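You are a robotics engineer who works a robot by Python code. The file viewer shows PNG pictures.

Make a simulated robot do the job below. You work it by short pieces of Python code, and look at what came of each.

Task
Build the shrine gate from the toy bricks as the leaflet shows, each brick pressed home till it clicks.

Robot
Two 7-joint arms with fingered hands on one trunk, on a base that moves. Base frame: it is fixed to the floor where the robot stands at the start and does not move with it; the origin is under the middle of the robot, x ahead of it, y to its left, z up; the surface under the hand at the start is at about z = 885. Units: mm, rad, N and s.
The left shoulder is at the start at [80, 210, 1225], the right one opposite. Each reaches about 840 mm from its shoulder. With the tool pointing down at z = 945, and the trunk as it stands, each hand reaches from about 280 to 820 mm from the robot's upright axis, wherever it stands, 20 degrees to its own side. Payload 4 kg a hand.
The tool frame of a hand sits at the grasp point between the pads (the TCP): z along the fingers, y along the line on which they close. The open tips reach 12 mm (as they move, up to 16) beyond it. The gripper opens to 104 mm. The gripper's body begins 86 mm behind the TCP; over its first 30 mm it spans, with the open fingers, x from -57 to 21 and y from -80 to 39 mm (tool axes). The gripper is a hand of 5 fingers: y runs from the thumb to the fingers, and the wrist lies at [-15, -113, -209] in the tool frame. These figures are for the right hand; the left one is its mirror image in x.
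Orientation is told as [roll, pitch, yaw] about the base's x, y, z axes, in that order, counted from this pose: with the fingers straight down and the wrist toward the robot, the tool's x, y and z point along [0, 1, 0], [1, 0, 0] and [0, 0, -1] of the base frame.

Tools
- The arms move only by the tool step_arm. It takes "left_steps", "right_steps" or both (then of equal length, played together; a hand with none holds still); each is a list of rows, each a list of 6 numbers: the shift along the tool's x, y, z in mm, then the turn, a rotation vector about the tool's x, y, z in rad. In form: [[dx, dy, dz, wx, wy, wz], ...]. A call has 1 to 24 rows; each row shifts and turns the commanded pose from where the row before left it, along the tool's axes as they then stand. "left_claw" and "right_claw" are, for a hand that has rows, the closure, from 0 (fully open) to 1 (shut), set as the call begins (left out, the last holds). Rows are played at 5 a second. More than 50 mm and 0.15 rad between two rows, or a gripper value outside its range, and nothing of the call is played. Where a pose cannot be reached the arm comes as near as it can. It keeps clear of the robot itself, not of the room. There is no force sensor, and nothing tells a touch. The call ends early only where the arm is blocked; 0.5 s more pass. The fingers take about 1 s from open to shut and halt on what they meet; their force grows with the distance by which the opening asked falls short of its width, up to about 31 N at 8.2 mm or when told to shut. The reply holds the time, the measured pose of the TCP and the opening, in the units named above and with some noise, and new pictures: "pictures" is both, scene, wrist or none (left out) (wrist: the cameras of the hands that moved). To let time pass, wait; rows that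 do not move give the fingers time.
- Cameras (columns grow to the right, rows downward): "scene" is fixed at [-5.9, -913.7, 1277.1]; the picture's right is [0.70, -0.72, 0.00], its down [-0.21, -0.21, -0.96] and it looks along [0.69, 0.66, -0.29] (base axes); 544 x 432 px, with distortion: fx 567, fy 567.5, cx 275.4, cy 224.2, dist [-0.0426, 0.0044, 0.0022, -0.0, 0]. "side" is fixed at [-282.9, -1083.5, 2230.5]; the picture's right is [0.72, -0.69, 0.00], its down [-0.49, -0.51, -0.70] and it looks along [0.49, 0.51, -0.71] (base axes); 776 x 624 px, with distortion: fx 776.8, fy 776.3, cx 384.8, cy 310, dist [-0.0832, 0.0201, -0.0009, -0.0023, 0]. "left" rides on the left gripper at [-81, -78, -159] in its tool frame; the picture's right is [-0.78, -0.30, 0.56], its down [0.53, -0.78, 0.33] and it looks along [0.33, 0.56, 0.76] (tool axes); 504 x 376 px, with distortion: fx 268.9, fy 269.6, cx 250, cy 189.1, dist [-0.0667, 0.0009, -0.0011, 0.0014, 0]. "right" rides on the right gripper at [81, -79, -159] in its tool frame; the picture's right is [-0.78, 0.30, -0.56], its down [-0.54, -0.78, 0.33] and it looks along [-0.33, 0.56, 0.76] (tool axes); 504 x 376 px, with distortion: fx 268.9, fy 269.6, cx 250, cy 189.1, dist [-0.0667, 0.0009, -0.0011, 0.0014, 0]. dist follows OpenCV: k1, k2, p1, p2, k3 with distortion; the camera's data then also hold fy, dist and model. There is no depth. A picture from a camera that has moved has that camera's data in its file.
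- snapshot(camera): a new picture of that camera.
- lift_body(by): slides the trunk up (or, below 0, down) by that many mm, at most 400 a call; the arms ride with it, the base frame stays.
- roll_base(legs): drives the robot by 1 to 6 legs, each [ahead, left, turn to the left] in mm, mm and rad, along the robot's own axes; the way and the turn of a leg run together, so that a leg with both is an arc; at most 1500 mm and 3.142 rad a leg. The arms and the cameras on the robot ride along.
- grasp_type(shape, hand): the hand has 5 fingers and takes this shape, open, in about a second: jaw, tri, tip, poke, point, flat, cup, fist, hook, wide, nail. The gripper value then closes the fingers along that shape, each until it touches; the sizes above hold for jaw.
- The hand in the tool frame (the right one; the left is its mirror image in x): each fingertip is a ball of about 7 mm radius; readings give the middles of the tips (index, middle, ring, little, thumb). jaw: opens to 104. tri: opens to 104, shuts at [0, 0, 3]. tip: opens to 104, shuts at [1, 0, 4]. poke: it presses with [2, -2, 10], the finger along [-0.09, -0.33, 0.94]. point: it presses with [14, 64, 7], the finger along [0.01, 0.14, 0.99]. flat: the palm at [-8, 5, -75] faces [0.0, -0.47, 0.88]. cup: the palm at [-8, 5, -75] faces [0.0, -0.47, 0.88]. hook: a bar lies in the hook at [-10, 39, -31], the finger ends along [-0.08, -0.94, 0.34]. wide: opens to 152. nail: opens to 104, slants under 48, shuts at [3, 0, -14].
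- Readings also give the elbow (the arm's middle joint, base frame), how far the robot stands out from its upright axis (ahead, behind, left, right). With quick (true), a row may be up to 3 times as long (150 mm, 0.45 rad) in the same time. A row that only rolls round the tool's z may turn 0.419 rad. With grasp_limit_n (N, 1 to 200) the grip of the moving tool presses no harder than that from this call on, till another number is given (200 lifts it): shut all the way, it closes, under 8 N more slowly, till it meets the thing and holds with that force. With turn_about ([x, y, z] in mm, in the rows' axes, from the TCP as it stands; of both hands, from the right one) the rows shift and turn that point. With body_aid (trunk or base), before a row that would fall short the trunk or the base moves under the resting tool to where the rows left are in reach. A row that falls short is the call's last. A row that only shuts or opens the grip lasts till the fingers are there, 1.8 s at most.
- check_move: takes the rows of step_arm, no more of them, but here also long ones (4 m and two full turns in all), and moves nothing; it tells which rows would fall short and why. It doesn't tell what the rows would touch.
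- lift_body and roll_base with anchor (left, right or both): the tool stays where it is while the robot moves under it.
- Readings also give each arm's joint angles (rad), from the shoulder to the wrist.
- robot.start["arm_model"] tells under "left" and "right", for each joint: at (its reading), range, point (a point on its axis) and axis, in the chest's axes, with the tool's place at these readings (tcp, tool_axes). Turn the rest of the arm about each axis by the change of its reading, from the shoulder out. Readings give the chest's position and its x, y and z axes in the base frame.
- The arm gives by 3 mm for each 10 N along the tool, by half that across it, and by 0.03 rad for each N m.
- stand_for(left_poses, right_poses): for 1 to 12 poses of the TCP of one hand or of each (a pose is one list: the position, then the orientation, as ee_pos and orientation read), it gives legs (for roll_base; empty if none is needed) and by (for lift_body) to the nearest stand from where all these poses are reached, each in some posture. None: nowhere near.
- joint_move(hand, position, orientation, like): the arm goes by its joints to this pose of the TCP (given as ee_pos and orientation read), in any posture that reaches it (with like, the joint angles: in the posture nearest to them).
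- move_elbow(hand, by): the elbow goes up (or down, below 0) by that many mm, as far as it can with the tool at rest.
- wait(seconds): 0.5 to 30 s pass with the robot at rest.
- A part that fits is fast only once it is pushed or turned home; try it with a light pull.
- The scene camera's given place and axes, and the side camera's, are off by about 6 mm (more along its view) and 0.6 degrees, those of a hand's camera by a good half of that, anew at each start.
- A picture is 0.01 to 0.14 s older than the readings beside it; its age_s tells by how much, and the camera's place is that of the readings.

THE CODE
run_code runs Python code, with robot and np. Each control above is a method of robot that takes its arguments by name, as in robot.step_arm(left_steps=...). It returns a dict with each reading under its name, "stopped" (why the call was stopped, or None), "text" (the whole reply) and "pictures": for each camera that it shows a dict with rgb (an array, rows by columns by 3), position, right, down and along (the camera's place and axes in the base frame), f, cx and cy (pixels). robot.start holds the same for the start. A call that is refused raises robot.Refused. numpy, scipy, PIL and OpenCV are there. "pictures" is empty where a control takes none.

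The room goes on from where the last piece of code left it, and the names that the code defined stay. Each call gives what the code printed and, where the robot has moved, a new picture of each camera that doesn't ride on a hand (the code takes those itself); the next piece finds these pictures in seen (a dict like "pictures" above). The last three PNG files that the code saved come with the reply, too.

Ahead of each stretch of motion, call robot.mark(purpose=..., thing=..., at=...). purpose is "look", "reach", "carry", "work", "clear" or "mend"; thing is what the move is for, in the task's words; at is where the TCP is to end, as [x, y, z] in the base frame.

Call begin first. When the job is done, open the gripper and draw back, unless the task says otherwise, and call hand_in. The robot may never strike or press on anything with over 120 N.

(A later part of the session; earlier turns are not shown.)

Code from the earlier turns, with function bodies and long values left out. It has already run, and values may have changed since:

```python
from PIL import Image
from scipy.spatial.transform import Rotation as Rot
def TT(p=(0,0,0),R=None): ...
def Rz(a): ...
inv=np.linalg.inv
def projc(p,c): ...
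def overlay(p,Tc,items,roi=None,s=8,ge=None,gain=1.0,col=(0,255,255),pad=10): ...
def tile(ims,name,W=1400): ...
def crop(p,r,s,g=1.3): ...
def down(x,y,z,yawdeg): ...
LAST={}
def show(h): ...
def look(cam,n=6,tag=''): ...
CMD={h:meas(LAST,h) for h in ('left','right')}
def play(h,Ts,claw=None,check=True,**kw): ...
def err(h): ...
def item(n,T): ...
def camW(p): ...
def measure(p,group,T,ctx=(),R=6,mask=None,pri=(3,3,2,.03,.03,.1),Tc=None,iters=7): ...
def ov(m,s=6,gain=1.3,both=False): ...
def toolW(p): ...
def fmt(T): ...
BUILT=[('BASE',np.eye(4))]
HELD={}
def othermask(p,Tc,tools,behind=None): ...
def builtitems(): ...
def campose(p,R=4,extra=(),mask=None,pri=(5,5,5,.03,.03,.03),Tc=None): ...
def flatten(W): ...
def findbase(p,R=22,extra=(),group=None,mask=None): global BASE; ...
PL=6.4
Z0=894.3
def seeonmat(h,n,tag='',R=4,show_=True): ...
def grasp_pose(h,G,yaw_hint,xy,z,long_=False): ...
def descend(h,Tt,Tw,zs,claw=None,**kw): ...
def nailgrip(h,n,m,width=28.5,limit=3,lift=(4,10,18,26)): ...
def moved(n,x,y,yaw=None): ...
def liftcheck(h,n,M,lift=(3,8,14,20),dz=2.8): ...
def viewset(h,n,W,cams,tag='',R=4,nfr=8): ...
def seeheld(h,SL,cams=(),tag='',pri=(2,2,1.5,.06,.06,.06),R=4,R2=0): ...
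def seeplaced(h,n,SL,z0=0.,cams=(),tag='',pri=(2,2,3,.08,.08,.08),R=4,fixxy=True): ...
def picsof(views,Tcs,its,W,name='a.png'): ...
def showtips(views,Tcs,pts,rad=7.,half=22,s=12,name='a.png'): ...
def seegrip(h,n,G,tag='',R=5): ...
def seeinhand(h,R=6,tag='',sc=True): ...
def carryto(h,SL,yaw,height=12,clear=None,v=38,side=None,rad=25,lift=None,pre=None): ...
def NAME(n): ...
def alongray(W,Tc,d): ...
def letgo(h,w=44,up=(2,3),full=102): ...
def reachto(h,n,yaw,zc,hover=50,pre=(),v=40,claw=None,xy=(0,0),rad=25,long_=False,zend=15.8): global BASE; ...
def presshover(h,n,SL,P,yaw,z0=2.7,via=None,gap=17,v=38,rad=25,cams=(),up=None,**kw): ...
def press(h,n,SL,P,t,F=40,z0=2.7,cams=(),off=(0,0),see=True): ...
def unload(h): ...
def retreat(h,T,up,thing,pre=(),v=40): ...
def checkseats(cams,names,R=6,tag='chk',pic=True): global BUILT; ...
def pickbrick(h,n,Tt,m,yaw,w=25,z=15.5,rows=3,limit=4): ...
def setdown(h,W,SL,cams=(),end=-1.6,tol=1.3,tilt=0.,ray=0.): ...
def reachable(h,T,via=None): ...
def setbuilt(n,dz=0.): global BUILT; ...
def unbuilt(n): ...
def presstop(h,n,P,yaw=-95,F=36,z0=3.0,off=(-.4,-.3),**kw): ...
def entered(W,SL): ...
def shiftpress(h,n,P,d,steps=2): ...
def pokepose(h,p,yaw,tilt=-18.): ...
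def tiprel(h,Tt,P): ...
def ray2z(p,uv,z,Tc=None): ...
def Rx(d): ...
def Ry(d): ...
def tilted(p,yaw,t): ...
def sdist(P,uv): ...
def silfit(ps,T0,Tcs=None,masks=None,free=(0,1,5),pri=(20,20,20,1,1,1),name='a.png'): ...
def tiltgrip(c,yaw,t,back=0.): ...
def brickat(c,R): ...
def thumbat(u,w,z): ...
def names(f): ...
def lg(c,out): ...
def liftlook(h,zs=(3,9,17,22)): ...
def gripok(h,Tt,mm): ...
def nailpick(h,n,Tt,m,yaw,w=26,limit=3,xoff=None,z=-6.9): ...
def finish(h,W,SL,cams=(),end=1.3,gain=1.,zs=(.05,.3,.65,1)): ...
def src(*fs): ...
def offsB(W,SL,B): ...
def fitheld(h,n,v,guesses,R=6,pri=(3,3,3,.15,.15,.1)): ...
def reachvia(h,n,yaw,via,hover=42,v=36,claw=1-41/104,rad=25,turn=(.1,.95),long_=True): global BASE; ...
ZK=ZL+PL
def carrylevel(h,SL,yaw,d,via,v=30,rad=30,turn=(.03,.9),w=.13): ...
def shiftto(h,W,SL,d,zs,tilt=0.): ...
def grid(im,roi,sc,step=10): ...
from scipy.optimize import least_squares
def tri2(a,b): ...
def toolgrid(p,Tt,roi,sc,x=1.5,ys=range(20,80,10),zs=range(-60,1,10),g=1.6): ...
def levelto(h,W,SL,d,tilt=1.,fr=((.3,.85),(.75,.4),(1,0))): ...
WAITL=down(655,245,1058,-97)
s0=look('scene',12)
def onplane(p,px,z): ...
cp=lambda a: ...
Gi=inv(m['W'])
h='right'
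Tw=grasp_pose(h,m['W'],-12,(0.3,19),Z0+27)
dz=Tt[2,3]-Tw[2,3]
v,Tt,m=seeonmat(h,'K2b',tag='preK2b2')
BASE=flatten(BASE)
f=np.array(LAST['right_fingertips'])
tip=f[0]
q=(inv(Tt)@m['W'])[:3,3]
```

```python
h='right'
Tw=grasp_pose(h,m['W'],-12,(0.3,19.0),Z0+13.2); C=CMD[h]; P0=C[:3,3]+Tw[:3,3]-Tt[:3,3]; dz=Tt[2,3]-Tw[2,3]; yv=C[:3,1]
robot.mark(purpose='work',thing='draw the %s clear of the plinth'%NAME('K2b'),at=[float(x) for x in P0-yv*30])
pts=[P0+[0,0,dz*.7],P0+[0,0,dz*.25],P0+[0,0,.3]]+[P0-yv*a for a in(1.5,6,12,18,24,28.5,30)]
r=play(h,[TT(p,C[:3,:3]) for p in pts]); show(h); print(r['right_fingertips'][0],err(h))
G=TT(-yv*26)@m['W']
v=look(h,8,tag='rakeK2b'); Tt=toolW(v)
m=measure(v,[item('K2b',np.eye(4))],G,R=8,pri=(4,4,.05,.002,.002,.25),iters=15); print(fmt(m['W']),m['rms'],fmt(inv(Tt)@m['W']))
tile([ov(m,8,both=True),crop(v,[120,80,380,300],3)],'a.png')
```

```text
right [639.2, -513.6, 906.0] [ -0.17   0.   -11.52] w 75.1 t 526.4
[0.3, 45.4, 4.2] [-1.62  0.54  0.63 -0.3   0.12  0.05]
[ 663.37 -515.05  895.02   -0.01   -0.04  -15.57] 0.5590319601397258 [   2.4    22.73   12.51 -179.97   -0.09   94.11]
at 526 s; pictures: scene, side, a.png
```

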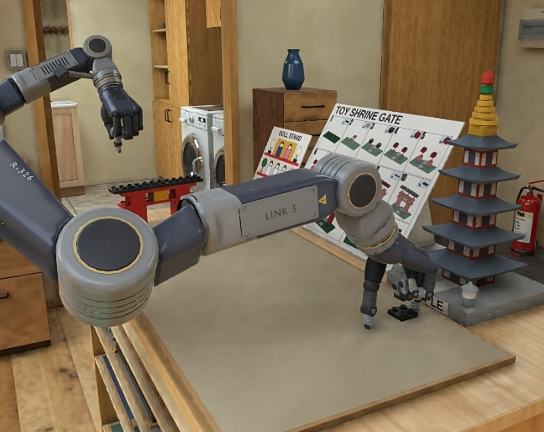

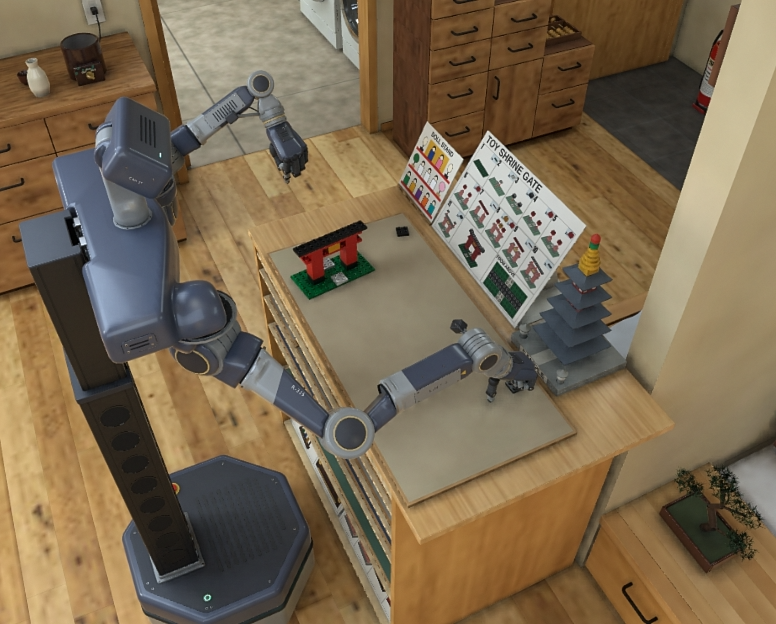

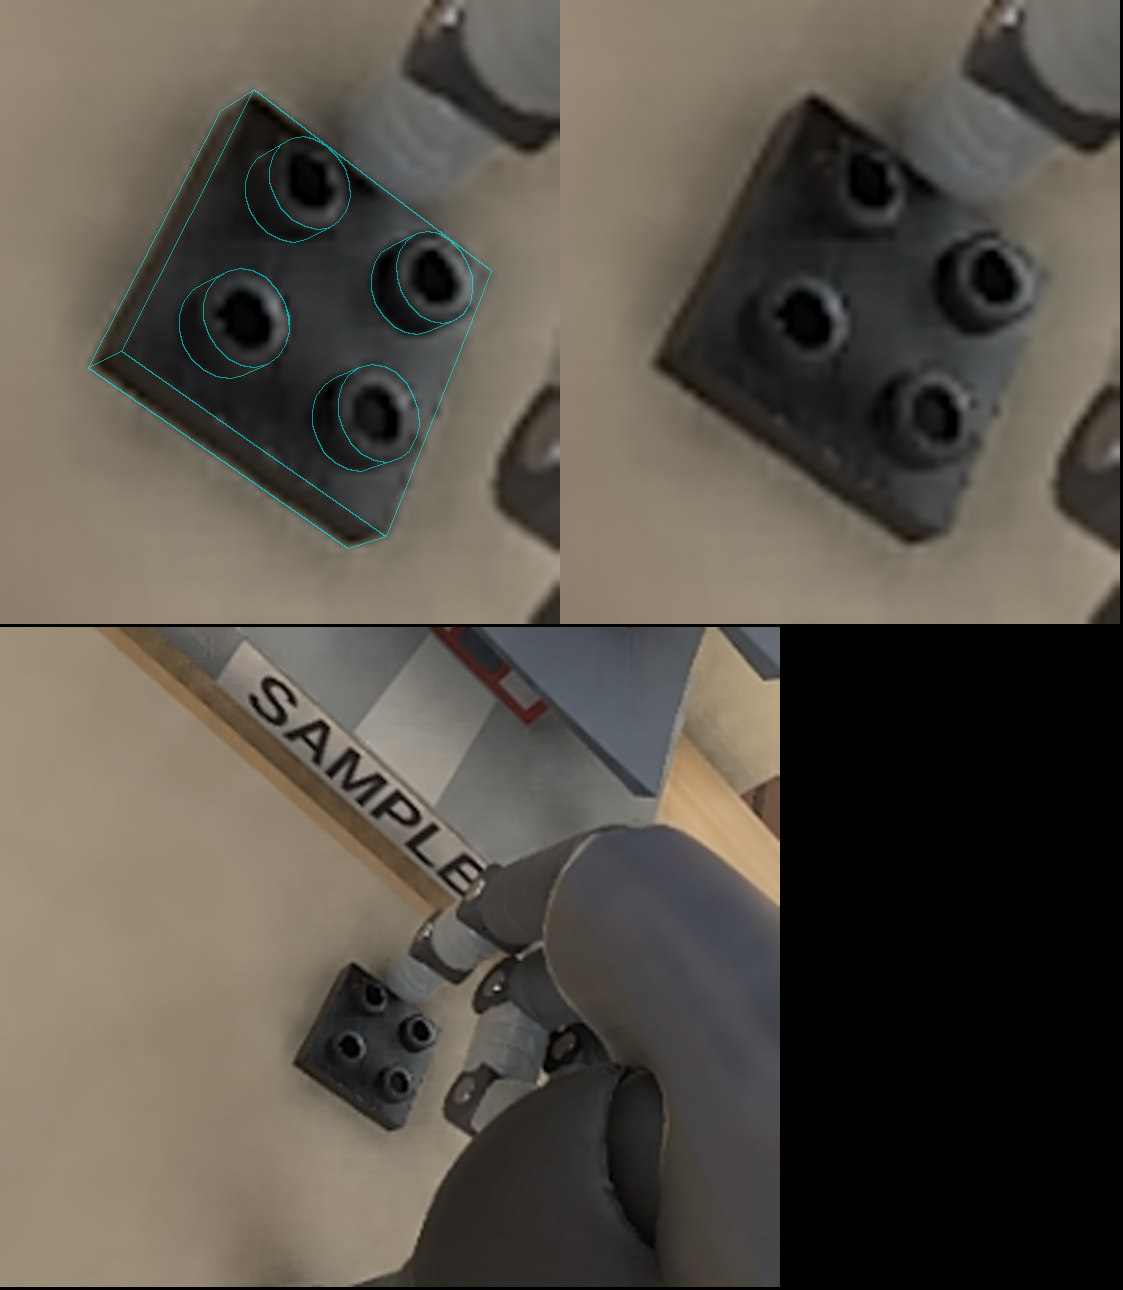

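```python
h='right'
moved('K2b',m['W'][0,3],m['W'][1,3],np.radians(fmt(m['W'])[5]))
Tw=grasp_pose(h,m['W'],-15,(1.0,-.4),Z0+13); C=CMD[h]
Tn=TT(C[:3,3]+Tw[:3,3]-Tt[:3,3],Tw[:3,:3]@Tt[:3,:3].T@C[:3,:3])
robot.mark(purpose='reach',thing=NAME('K2b'),at=[float(Tw[0,3]),float(Tw[1,3]),float(Z0-7)])
rv=Rot.from_matrix(C[:3,:3].T@Tn[:3,:3]).as_rotvec()
r=play(h,[TT(C[:3,3]+(Tn[:3,3]-C[:3,3])*a+[0,0,z],C[:3,:3]@Rot.from_rotvec(rv*a).as_matrix()) for a,z in((.3,1.5),(.65,2),(.92,1),(1,0))],claw=1-41/104); show(h); print(r['right_fingertips'][0],r['right_fingertips'][4])
v=look(h,8,tag='preK2b3'); Tt=toolW(v)
m=measure(v,[item('K2b',np.eye(4))],m['W'],R=6,pri=(3,3,.05,.002,.002,.15),iters=15); print(fmt(m['W']),m['rms'],fmt(inv(Tt)@m['W']))
tile([ov(m,8,both=True),crop(v,[120,80,380,300],3)],'a.png')
```

```text
right [663.6, -515.4, 907.7] [  0.4    0.06 -15.24] w 41.5 t 527.7
[1.9, 27.0, -14.1] [1.1, -28.5, -14.9]
[ 662.7  -515.31  895.01    0.     -0.04  -15.87] 0.46038404233838626 [  0.37  -0.71  12.84 179.54   0.08  90.53]
at 528 s; pictures: scene, side, a.png
```

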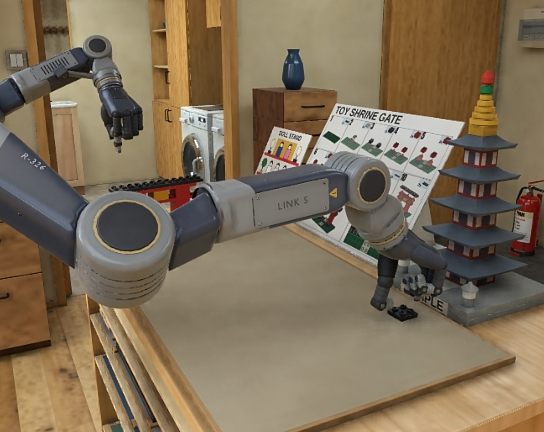

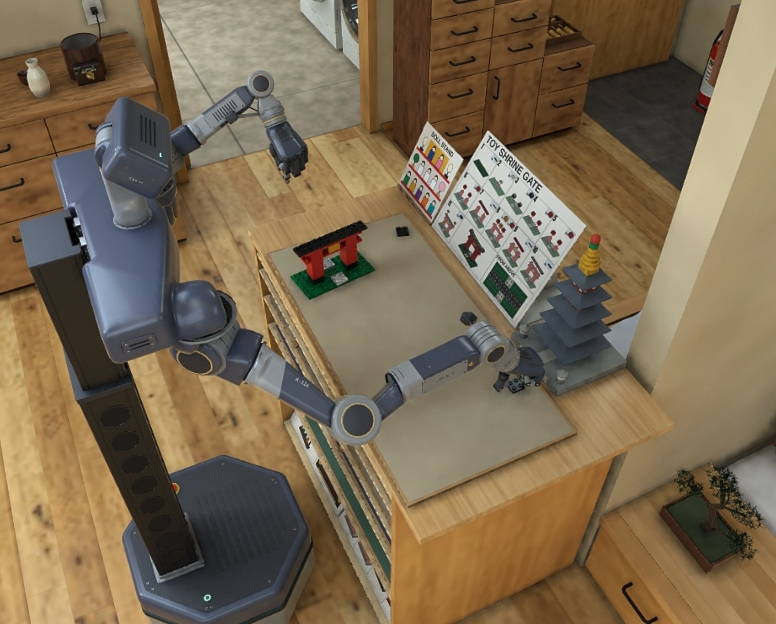

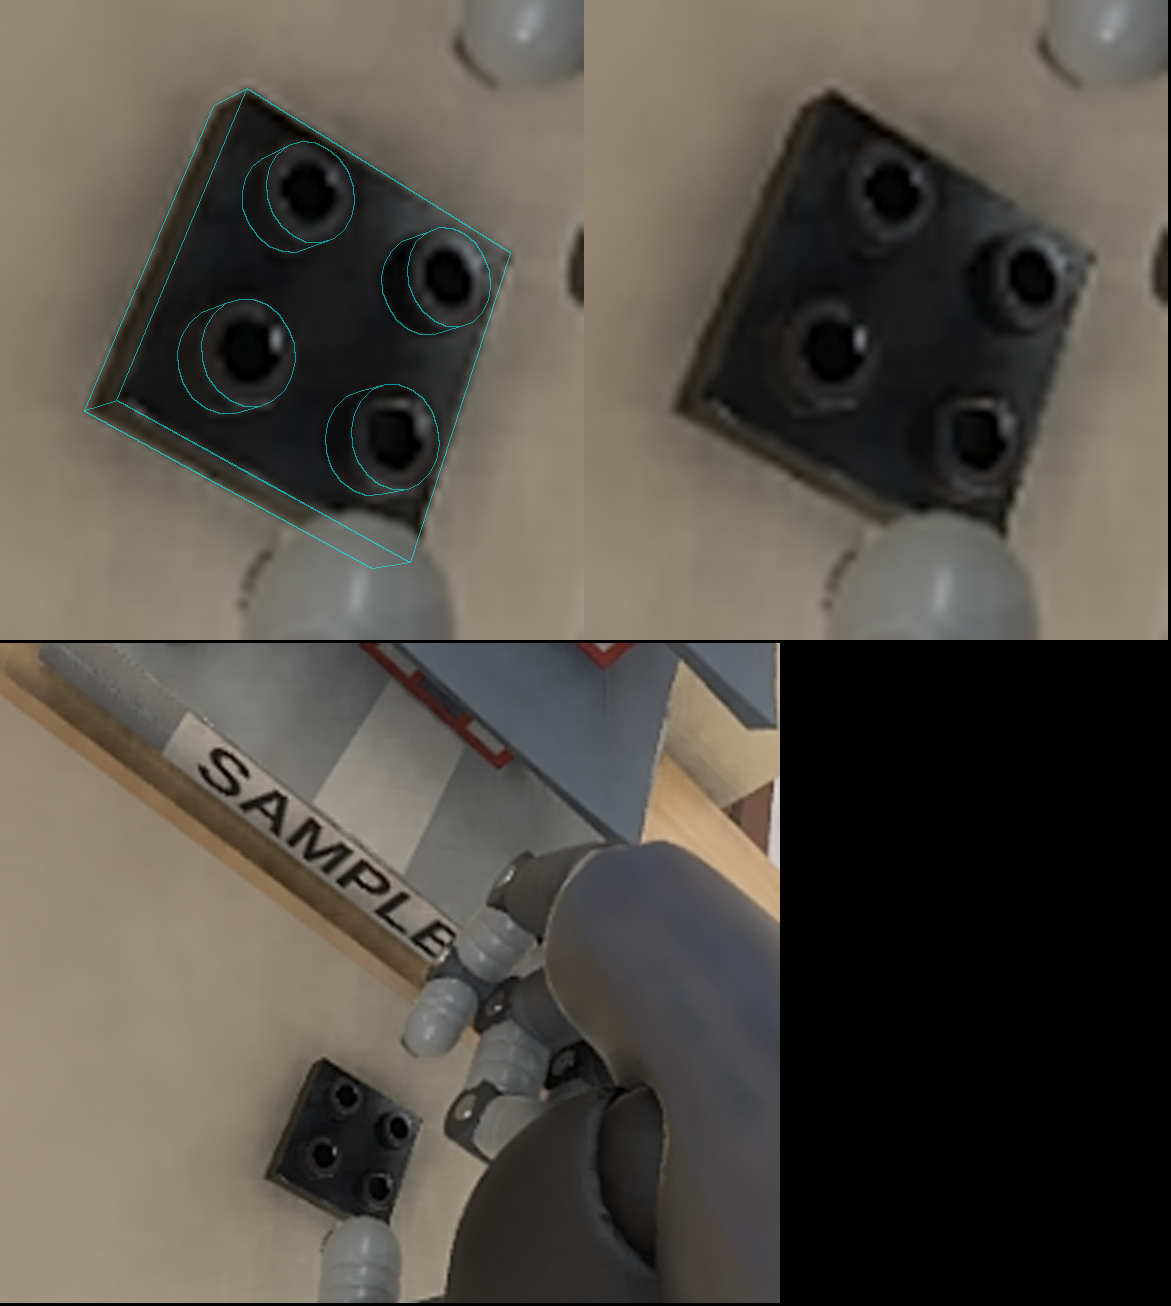

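```python
v,Tt,mm=nailpick('right','K2b',Tt,m,-15,xoff=0.8,z=-7.7)
q=fmt(inv(Tt)@mm['W']); print(q)
if 25<LAST['right_grip_width']<32 and abs(q[0]-1)<2.5:
    robot.mark(purpose='carry',thing=NAME('K2b'),at=[536.,50.,1018.])
    v,Tt,mm=liftcheck('right','K2b',HELD['right'][1],lift=(2,5,10,16,21),dz=1.5)
```

```text
right [661.7, -516.6, 887.7] [ -0.23  -0.17 -16.21] w 42.0 t 528.9
[1.9, 27.0, -14.1] [0.6, -27.8, -15.0] [-1.62  1.02  2.28 -0.02 -0.2  -0.  ]
right [661.7, -516.4, 887.5] [ -0.23  -0.06 -16.21] w 27.9 t 530.7
  tips [[2.2, 20.7, -14.4], [-8.4, -4.1, -52.5]] [2.6, -22.3, -15.1] err [-1.62  1.22  2.08  0.02 -0.09 -0.  ]
held [   0.45   -0.86   -5.5  -179.81    0.71   89.72] 0.44 [0.14 0.11 0.22] moved [-0.23  0.31 -0.3  -0.   -0.67  0.03]
[   0.45   -0.86   -5.5  -179.81    0.71   89.72]
right [662.9, -514.7, 907.0] [ -0.11   0.17 -16.1 ] w 27.2 t 532.3
[2.2, 20.7, -14.4] [2.6, -22.3, -15.1]
held [  0.03  -0.53  -2.84 175.53  -5.5   89.99] 0.42 [0.16 0.18 0.3 ]
at 532 s; pictures: scene, side, a.png
```

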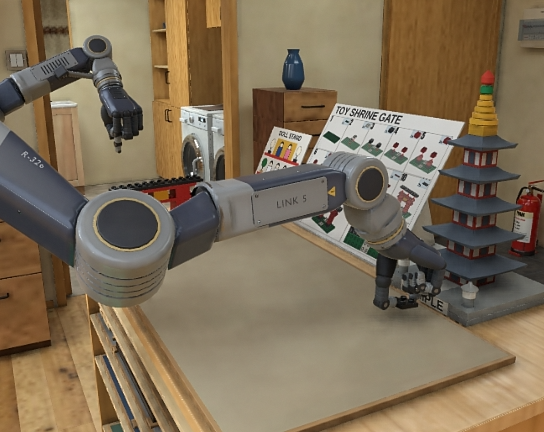

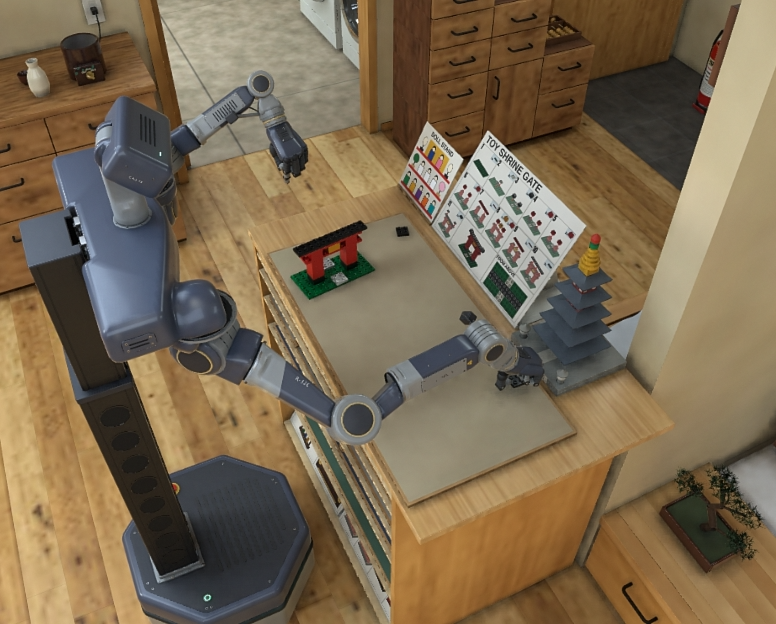

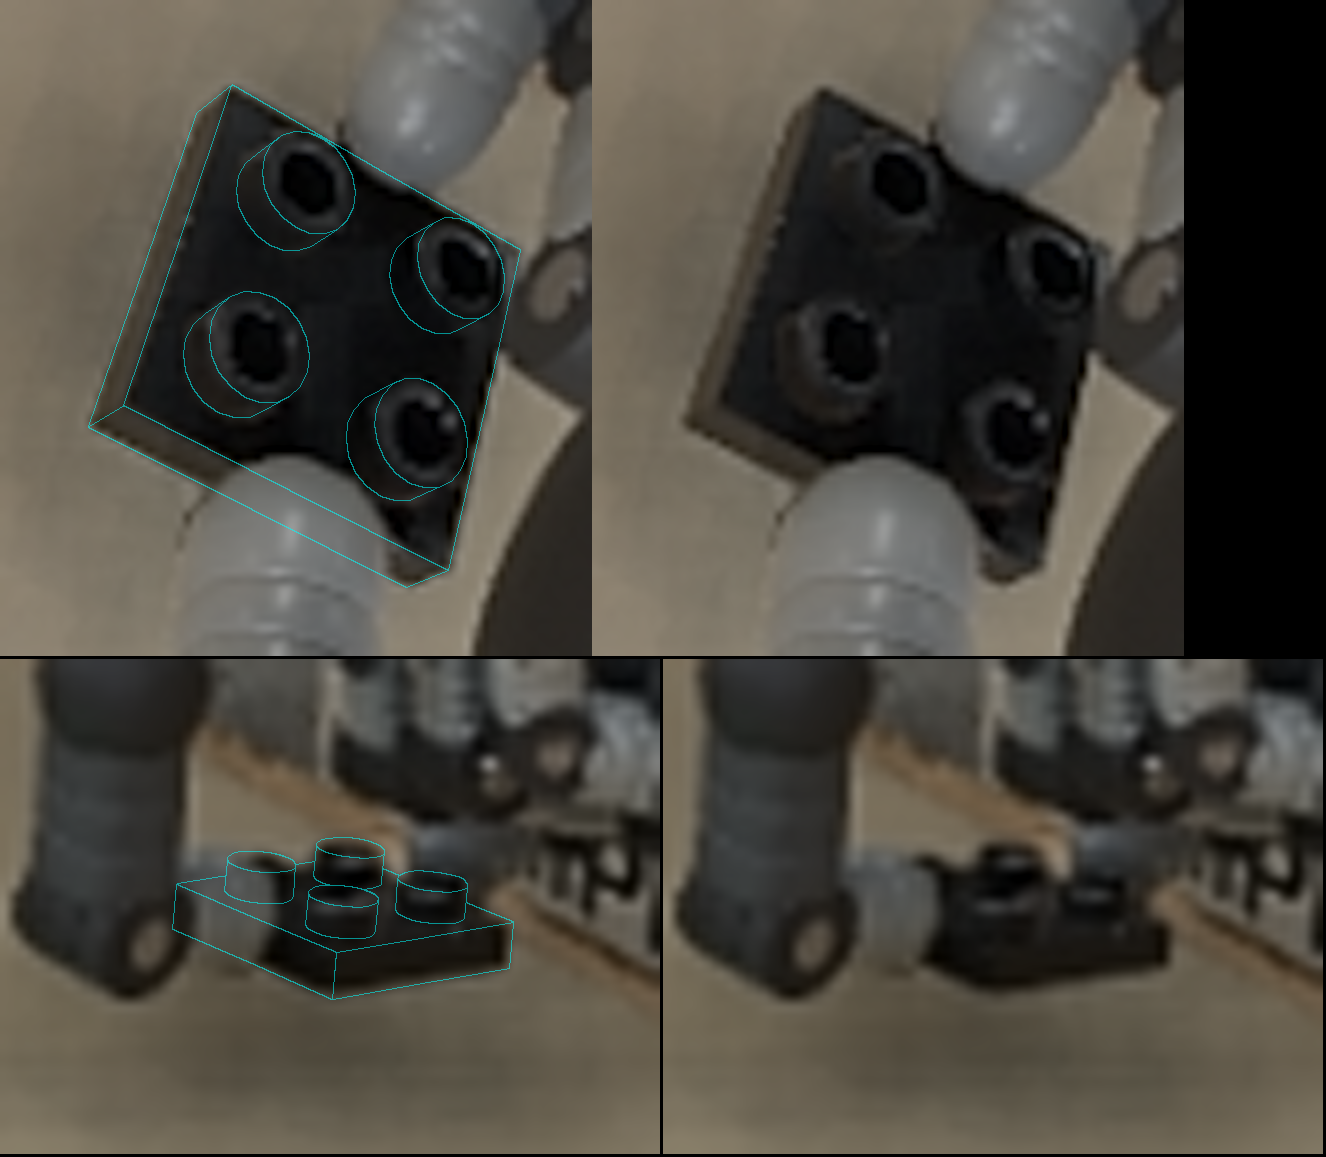

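```python
ZT=ZK+PL
findbase(look('left'),R=6)
SL=carryto('right',TT([-80,0,ZT]),79,height=13,clear=1040,lift=918,pre=[[560,-220,928],[520,-75,1042]],v=38,rad=40)
W,Tt,views,Tcs=seeheld('right',SL,cams=('left',),tag='K2bh',R2=5,pri=(2,2,1.5,.12,.12,.06))
```

```text
BASE [614.06  34.74 895.84  -0.04  -0.02 -10.53] 0.31
right [535.0, 50.4, 1025.9] [-0.06 -0.06 79.18] w 27.3 t 537.3
  meas-cmd [-2.94  1.73  0.38  0.05 -0.07  0.15]
[[2.1, 19.8, -13.9], [-8.4, -4.1, -52.5]] [2.6, -22.3, -15.1] [382.7, -302.8, 1122.6]
predicted [-0.93 -2.28 11.68 -4.56 -4.73  0.53] basefit [0.66, 0.32]
seen [  0.02  -1.77   9.82   2.25 -12.8   -0.3 ] [0.22 0.1  0.35] [0.42, 0.54] in tool [ -0.9   -0.06  -0.96 167.47   1.23  89.97]
true-cmd [-3.71 -0.82 -0.01]
at 537 s; pictures: scene, side, a.png
```

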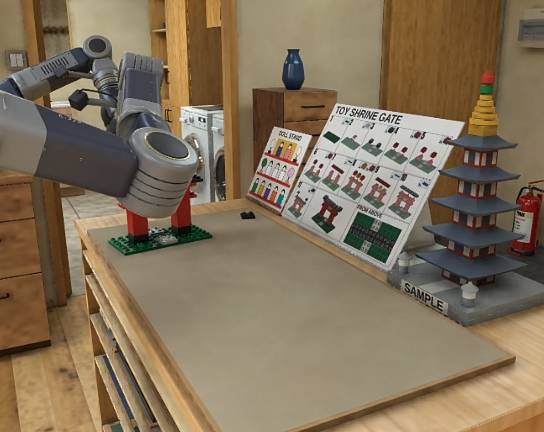

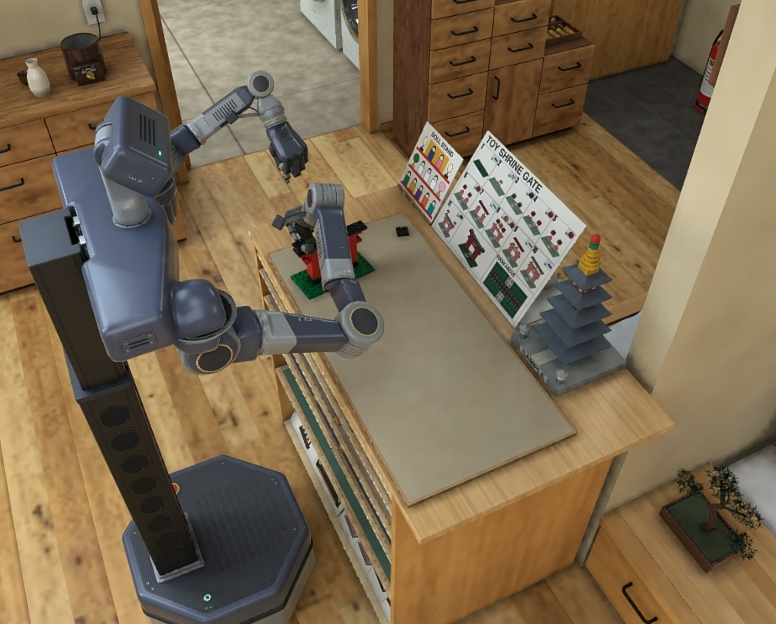

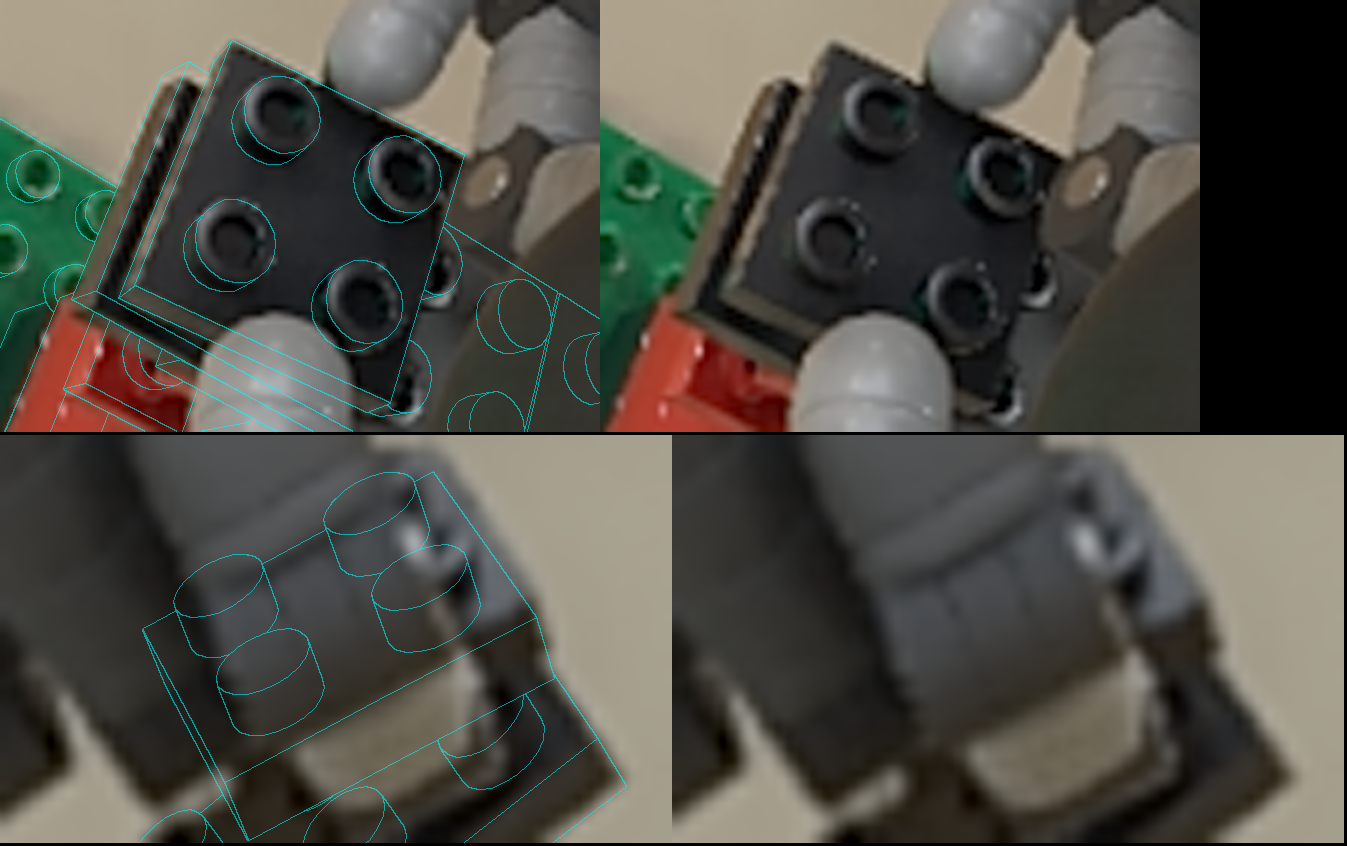

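```python
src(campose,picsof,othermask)
v=views[0]
its=builtitems()+[item('K2b',W)]
o1,im=overlay(v,Tcs[0],its,roi=[110,170,330,330],s=5)
o2,_=overlay(v,camW(v),its,roi=[110,170,330,330],s=5)
tile([o1,o2],'a.png'); print(fmt(inv(camW(v))@Tcs[0]), (Tcs[0][:3,3]-camW(v)[:3,3]).round(2))
```

```text
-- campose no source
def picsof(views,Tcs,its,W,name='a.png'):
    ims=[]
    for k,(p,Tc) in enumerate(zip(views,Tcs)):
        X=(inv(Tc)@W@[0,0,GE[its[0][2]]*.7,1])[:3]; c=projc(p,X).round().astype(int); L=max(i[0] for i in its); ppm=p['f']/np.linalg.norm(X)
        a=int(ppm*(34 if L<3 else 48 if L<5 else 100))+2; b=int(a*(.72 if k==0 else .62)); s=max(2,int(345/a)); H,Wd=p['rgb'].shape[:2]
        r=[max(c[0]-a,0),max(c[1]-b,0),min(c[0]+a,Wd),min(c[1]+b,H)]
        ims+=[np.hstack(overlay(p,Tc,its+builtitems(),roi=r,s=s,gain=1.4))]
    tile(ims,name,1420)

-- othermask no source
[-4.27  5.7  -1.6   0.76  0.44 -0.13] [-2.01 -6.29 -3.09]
at 537 s; pictures: a.png
```

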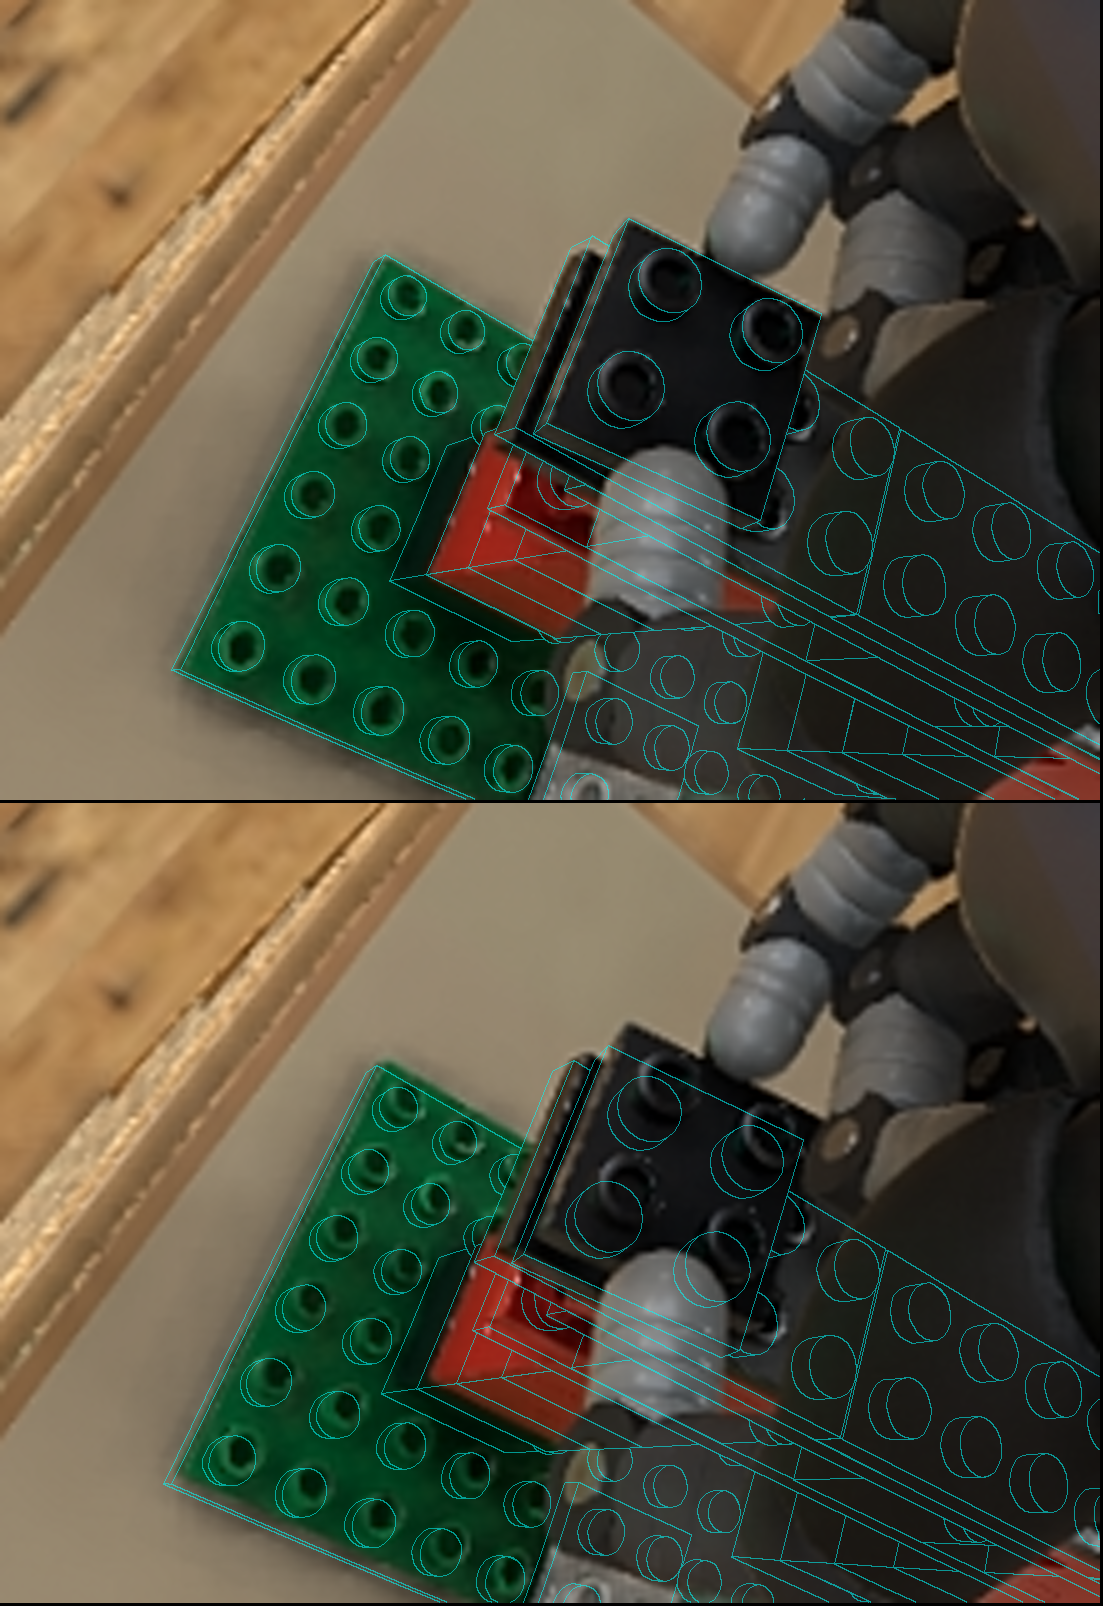

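```python
def localfit(h,v,n,Hn,names,zin=-2.9,R=5,show_=True):
    """gate top and held plate in one hand picture, camera as read; the plate's depth in the pinch is taken as known"""
    Tt=toolW(v); keep=dict(BUILT)
    Wn=Tt@Hn; Tc=camW(v)
    # slide along the line of sight to the known depth
    u=Wn[:3,3]-Tc[:3,3]; u/=np.linalg.norm(u); Wn=TT(Wn[:3,3]+u*(zin-Hn[2,3])/(u@Tt[:3,2]),Wn[:3,:3])
    grp=[item(a,keep[a]) for a in names]; rest=[item(a,BASE@b) for a,b in BUILT if a not in names]
    mb=measure(v,grp,BASE,ctx=rest+[item(n,Wn)],R=R,pri=(4,4,.7,.001,.001,.006),iters=15); B=mb['W']
    ctx=[item(a,B@b) for a,b in BUILT]
    mm=measure(v,[item(n,np.eye(4))],Wn,ctx=ctx,R=3,pri=(1.5,1.5,.1,.15,.15,.06),iters=15)
    print('gate',fmt(B),round(mb['rms'],2),mb['sd'][:3].round(2),'plate in tool',fmt(inv(Tt)@mm['W']),round(mm['rms'],2))
    c=projc(v,(inv(Tc)@mm['W'])[:3,3]).astype(int)
    if show_: tile(list(overlay(v,Tc,ctx+[item(n,mm['W'])],roi=[c[0]-55,c[1]-40,c[0]+55,c[1]+55],s=6,gain=1.6)),'a.png')
    return B,mm['W'],Tt
Hn=inv(Tt)@W
B,Wp,Tn=localfit('right',views[0],'K2b',Hn,['K4c','L1','L2','R8','R6'])
print(offsB(Wp,SL,B))
```

```text
gate [616.59  38.88 895.15   0.02  -0.   -10.42] 0.63 [0.21 0.34 0.32] plate in tool [ -0.11  -1.17  -2.91 167.13   0.03  90.65] 0.42
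[ -1.73  -3.35  13.46   0.08 -12.94  -0.99]
at 537 s; pictures: a.png
```

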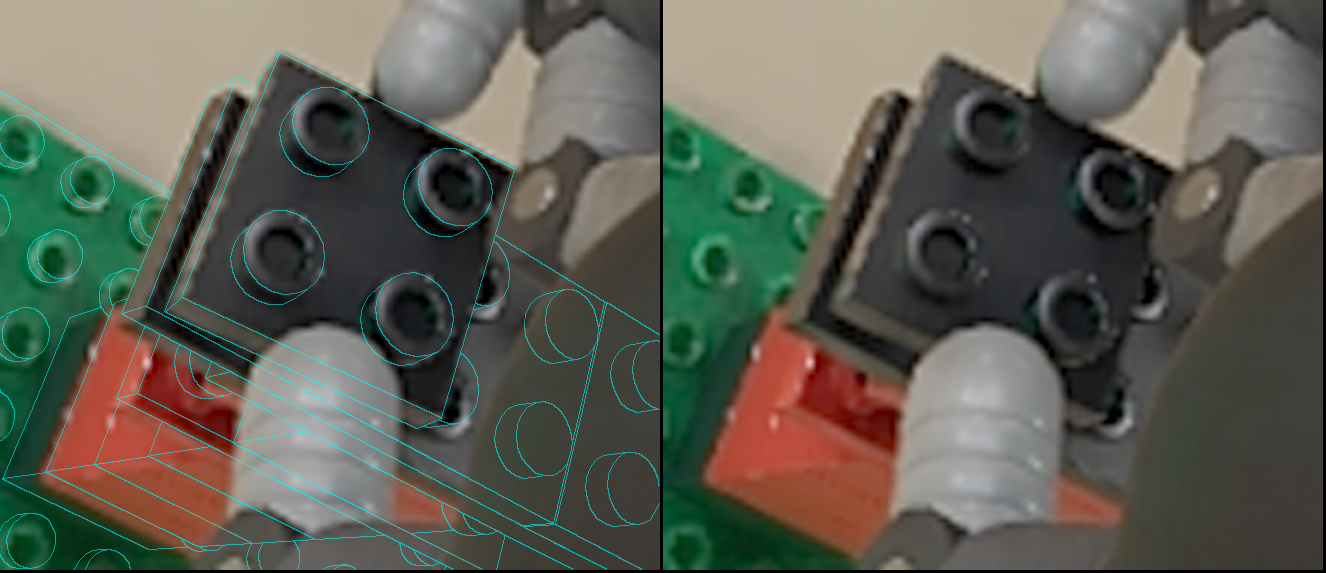

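```python
def gatefit(v,names,occl,B0,offsets,pri=(3,3,.5,.001,.001,.004),R=0):
    keep=dict(BUILT); out=[]
    for d in offsets:
        Bs=B0@TT(d)
        mb=measure(v,[item(a,keep[a]) for a in names],Bs,ctx=[item(a,Bs@b) for a,b in BUILT if a not in names]+occl,R=R,pri=pri,iters=15)
        out.append((mb['rms'],mb['W'])); print(d,fmt(mb['W']),round(mb['rms'],3))
    return min(out,key=lambda a:a[0])[1]
v=views[0]
for names in (['K4c'],['K4c','L1','L2','R8','R6','R5','R1'],['BASE']):
    B2=gatefit(v,names,[item('K2b',Wp)],B,[[0,0,0],[0,-1,0],[0,-2,0],[0,-3,0],[-1,-2,0]])
    print(names,offsB(Wp,SL,B2))
    if names==['K4c']: BK=B2
c=projc(v,(inv(camW(v))@Wp)[:3,3]).astype(int)
tile(list(overlay(v,camW(v),[item(a,BK@b) for a,b in BUILT]+[item('K2b',Wp)],roi=[c[0]-55,c[1]-40,c[0]+55,c[1]+55],s=6,gain=1.6)),'a.png')
```

```text
[0, 0, 0] [616.69  39.23 895.15   0.03  -0.02 -10.36] 0.629
[0, -1, 0] [616.21  37.18 895.25   0.03  -0.02 -10.37] 0.547
[0, -2, 0] [616.2   37.18 895.27   0.02  -0.02 -10.38] 0.535
[0, -3, 0] [616.15  37.11 895.38   0.03  -0.02 -10.38] 0.55
[-1, -2, 0] [616.16  37.12 895.33   0.02  -0.02 -10.38] 0.53
['K4c'] [ -1.6   -1.48  13.29   0.08 -12.93  -1.04]
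[0, 0, 0] [616.64  39.43 894.8    0.03   0.   -10.14] 0.619
[0, -1, 0] [616.2   37.91 894.91   0.03   0.01  -9.99] 0.579
[0, -2, 0] [615.83  37.   895.36   0.04   0.03 -10.5 ] 0.54
[0, -3, 0] [615.7   36.99 895.58   0.03   0.05 -10.48] 0.532
[-1, -2, 0] [616.05  36.9  895.3   -0.01  -0.   -10.54] 0.532
['K4c', 'L1', 'L2', 'R8', 'R6', 'R5', 'R1'] [ -1.57  -1.53  13.3    0.12 -12.94  -0.87]
[0, 0, 0] [614.87  36.65 896.24  -0.    -0.04 -10.7 ] 0.714
[0, -1, 0] [614.89  36.75 896.2    0.    -0.05 -10.65] 0.651
[0, -2, 0] [614.86  36.66 896.26  -0.    -0.04 -10.7 ] 0.603
[0, -3, 0] [614.84  36.57 896.34  -0.01  -0.05 -10.76] 0.628
[-1, -2, 0] [614.71  36.55 896.62  -0.01  -0.04 -10.73] 0.623
['BASE'] [ -0.35  -1.29  12.39   0.13 -12.9   -0.71]
at 537 s; pictures: a.png
```

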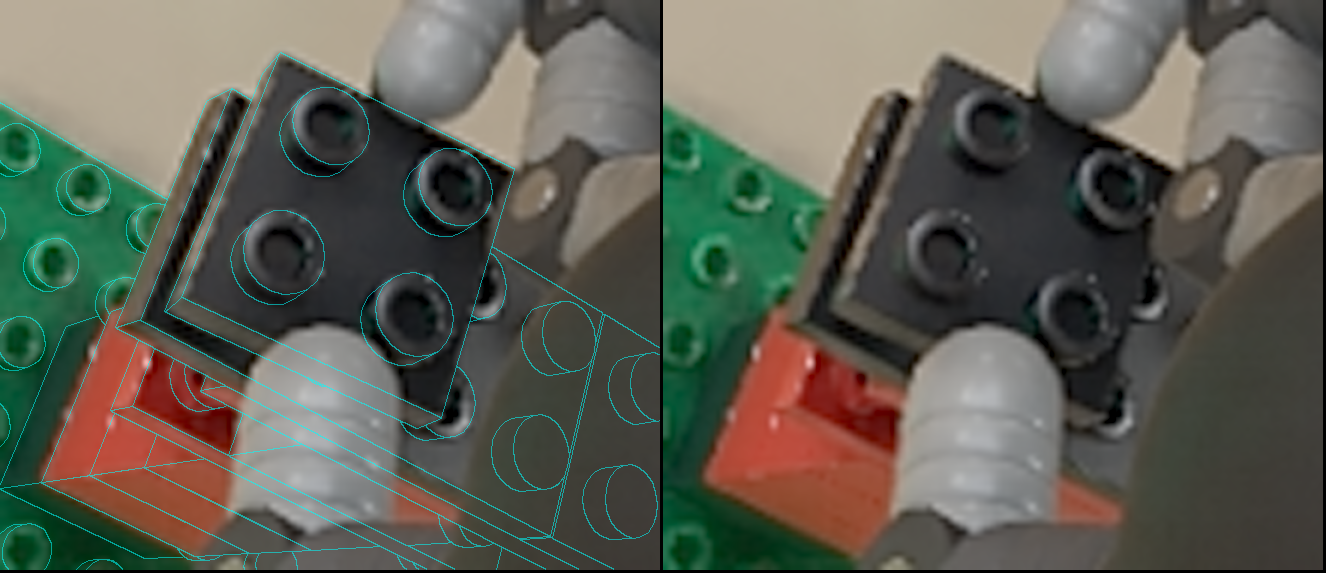

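```python
h='right'; C=CMD[h]; Rb=BASE[:3,:3]; Rc=Rz(np.radians(.8))
r=play(h,[TT(C[:3,3]+Rb@np.array(p),Rc@C[:3,:3]) for p in((1.2,.7,-.8),(2.1,1.2,-2.8),(2.2,1.2,-4))]); show(h); print(r[h+'_fingertips'][0],r[h+'_fingertips'][4],err(h))
Hn=inv(Tn)@Wp
def look2(h,n,Hn,B0,names,tag,zin=-2.9,other=None):
    v=look(h,10,tag=tag); Tt=toolW(v); Tc=camW(v); Wn=Tt@Hn
    mm=measure(v,[item(n,np.eye(4))],Wn,ctx=[item(a,B0@b) for a,b in BUILT],R=2,pri=(1.5,1.5,.1,.15,.15,.06),iters=15); Wp=mm['W']
    B=gatefit(v,names,[item(n,Wp)],B0,[[0,0,0],[0,-1.2,0],[0,1.2,0],[-1.2,0,0],[1.2,0,0]])
    mm=measure(v,[item(n,np.eye(4))],Wp,ctx=[item(a,B@b) for a,b in BUILT],R=0,pri=(1.5,1.5,.1,.15,.15,.06),iters=15); Wp=mm['W']
    print('own view',offsB(Wp,SL,B),'in tool',fmt(inv(Tt)@Wp),round(mm['rms'],2))
    c=projc(v,(inv(Tc)@Wp)[:3,3]).astype(int)
    ims=list(overlay(v,Tc,[item(a,B@b) for a,b in BUILT]+[item(n,Wp)],roi=[c[0]-55,c[1]-40,c[0]+55,c[1]+55],s=6,gain=1.6))
    if other:
        s=look(other,10); Wb=BASE@inv(B)@Wp
        ms,Ts=campose(s,R=5,extra=[item(n,Wb)],mask=othermask(s,camW(s),{h:Tt},None),pri=(4,4,4,.008,.008,.008))
        c=projc(s,(inv(Ts)@Wb)[:3,3]).astype(int)
        ims+=list(overlay(s,Ts,builtitems()+[item(n,Wb)],roi=[c[0]-27,c[1]-25,c[0]+28,c[1]+25],s=12,gain=1.8))
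    tile(ims,'a.png'); return B,Wp,Tt,v
NM=['K4c','L1','L2','R8','R6','R5','R1']
B,Wp,Tn,v=look2('right','K2b',Hn,BK,NM,'K2bh2',other='left')
```

```text
right [538.1, 51.0, 1021.1] [ 0.   -0.06 79.76] w 26.7 t 538.2
[2.1, 19.8, -13.9] [2.6, -22.3, -15.1] [-2.22  1.56 -0.42  0.06 -0.01 -0.08]
[0, 0, 0] [615.63  36.87 895.4    0.02   0.01 -10.62] 0.57
[0, -1.2, 0] [615.67  36.92 895.35   0.03   0.01 -10.57] 0.529
[0, 1.2, 0] [615.59  37.68 895.73   0.02   0.01 -10.02] 0.597
[-1.2, 0, 0] [615.74  36.86 895.42   0.02  -0.01 -10.6 ] 0.571
[1.2, 0, 0] [615.74  36.95 895.19   0.02   0.01 -10.59] 0.57
own view [  0.95  -0.14   9.87  -2.2  -13.9   -0.85] in tool [ -0.21  -0.88  -2.92 166.13  -2.21  91.39] 0.43
at 538 s; pictures: scene, side, a.png
```

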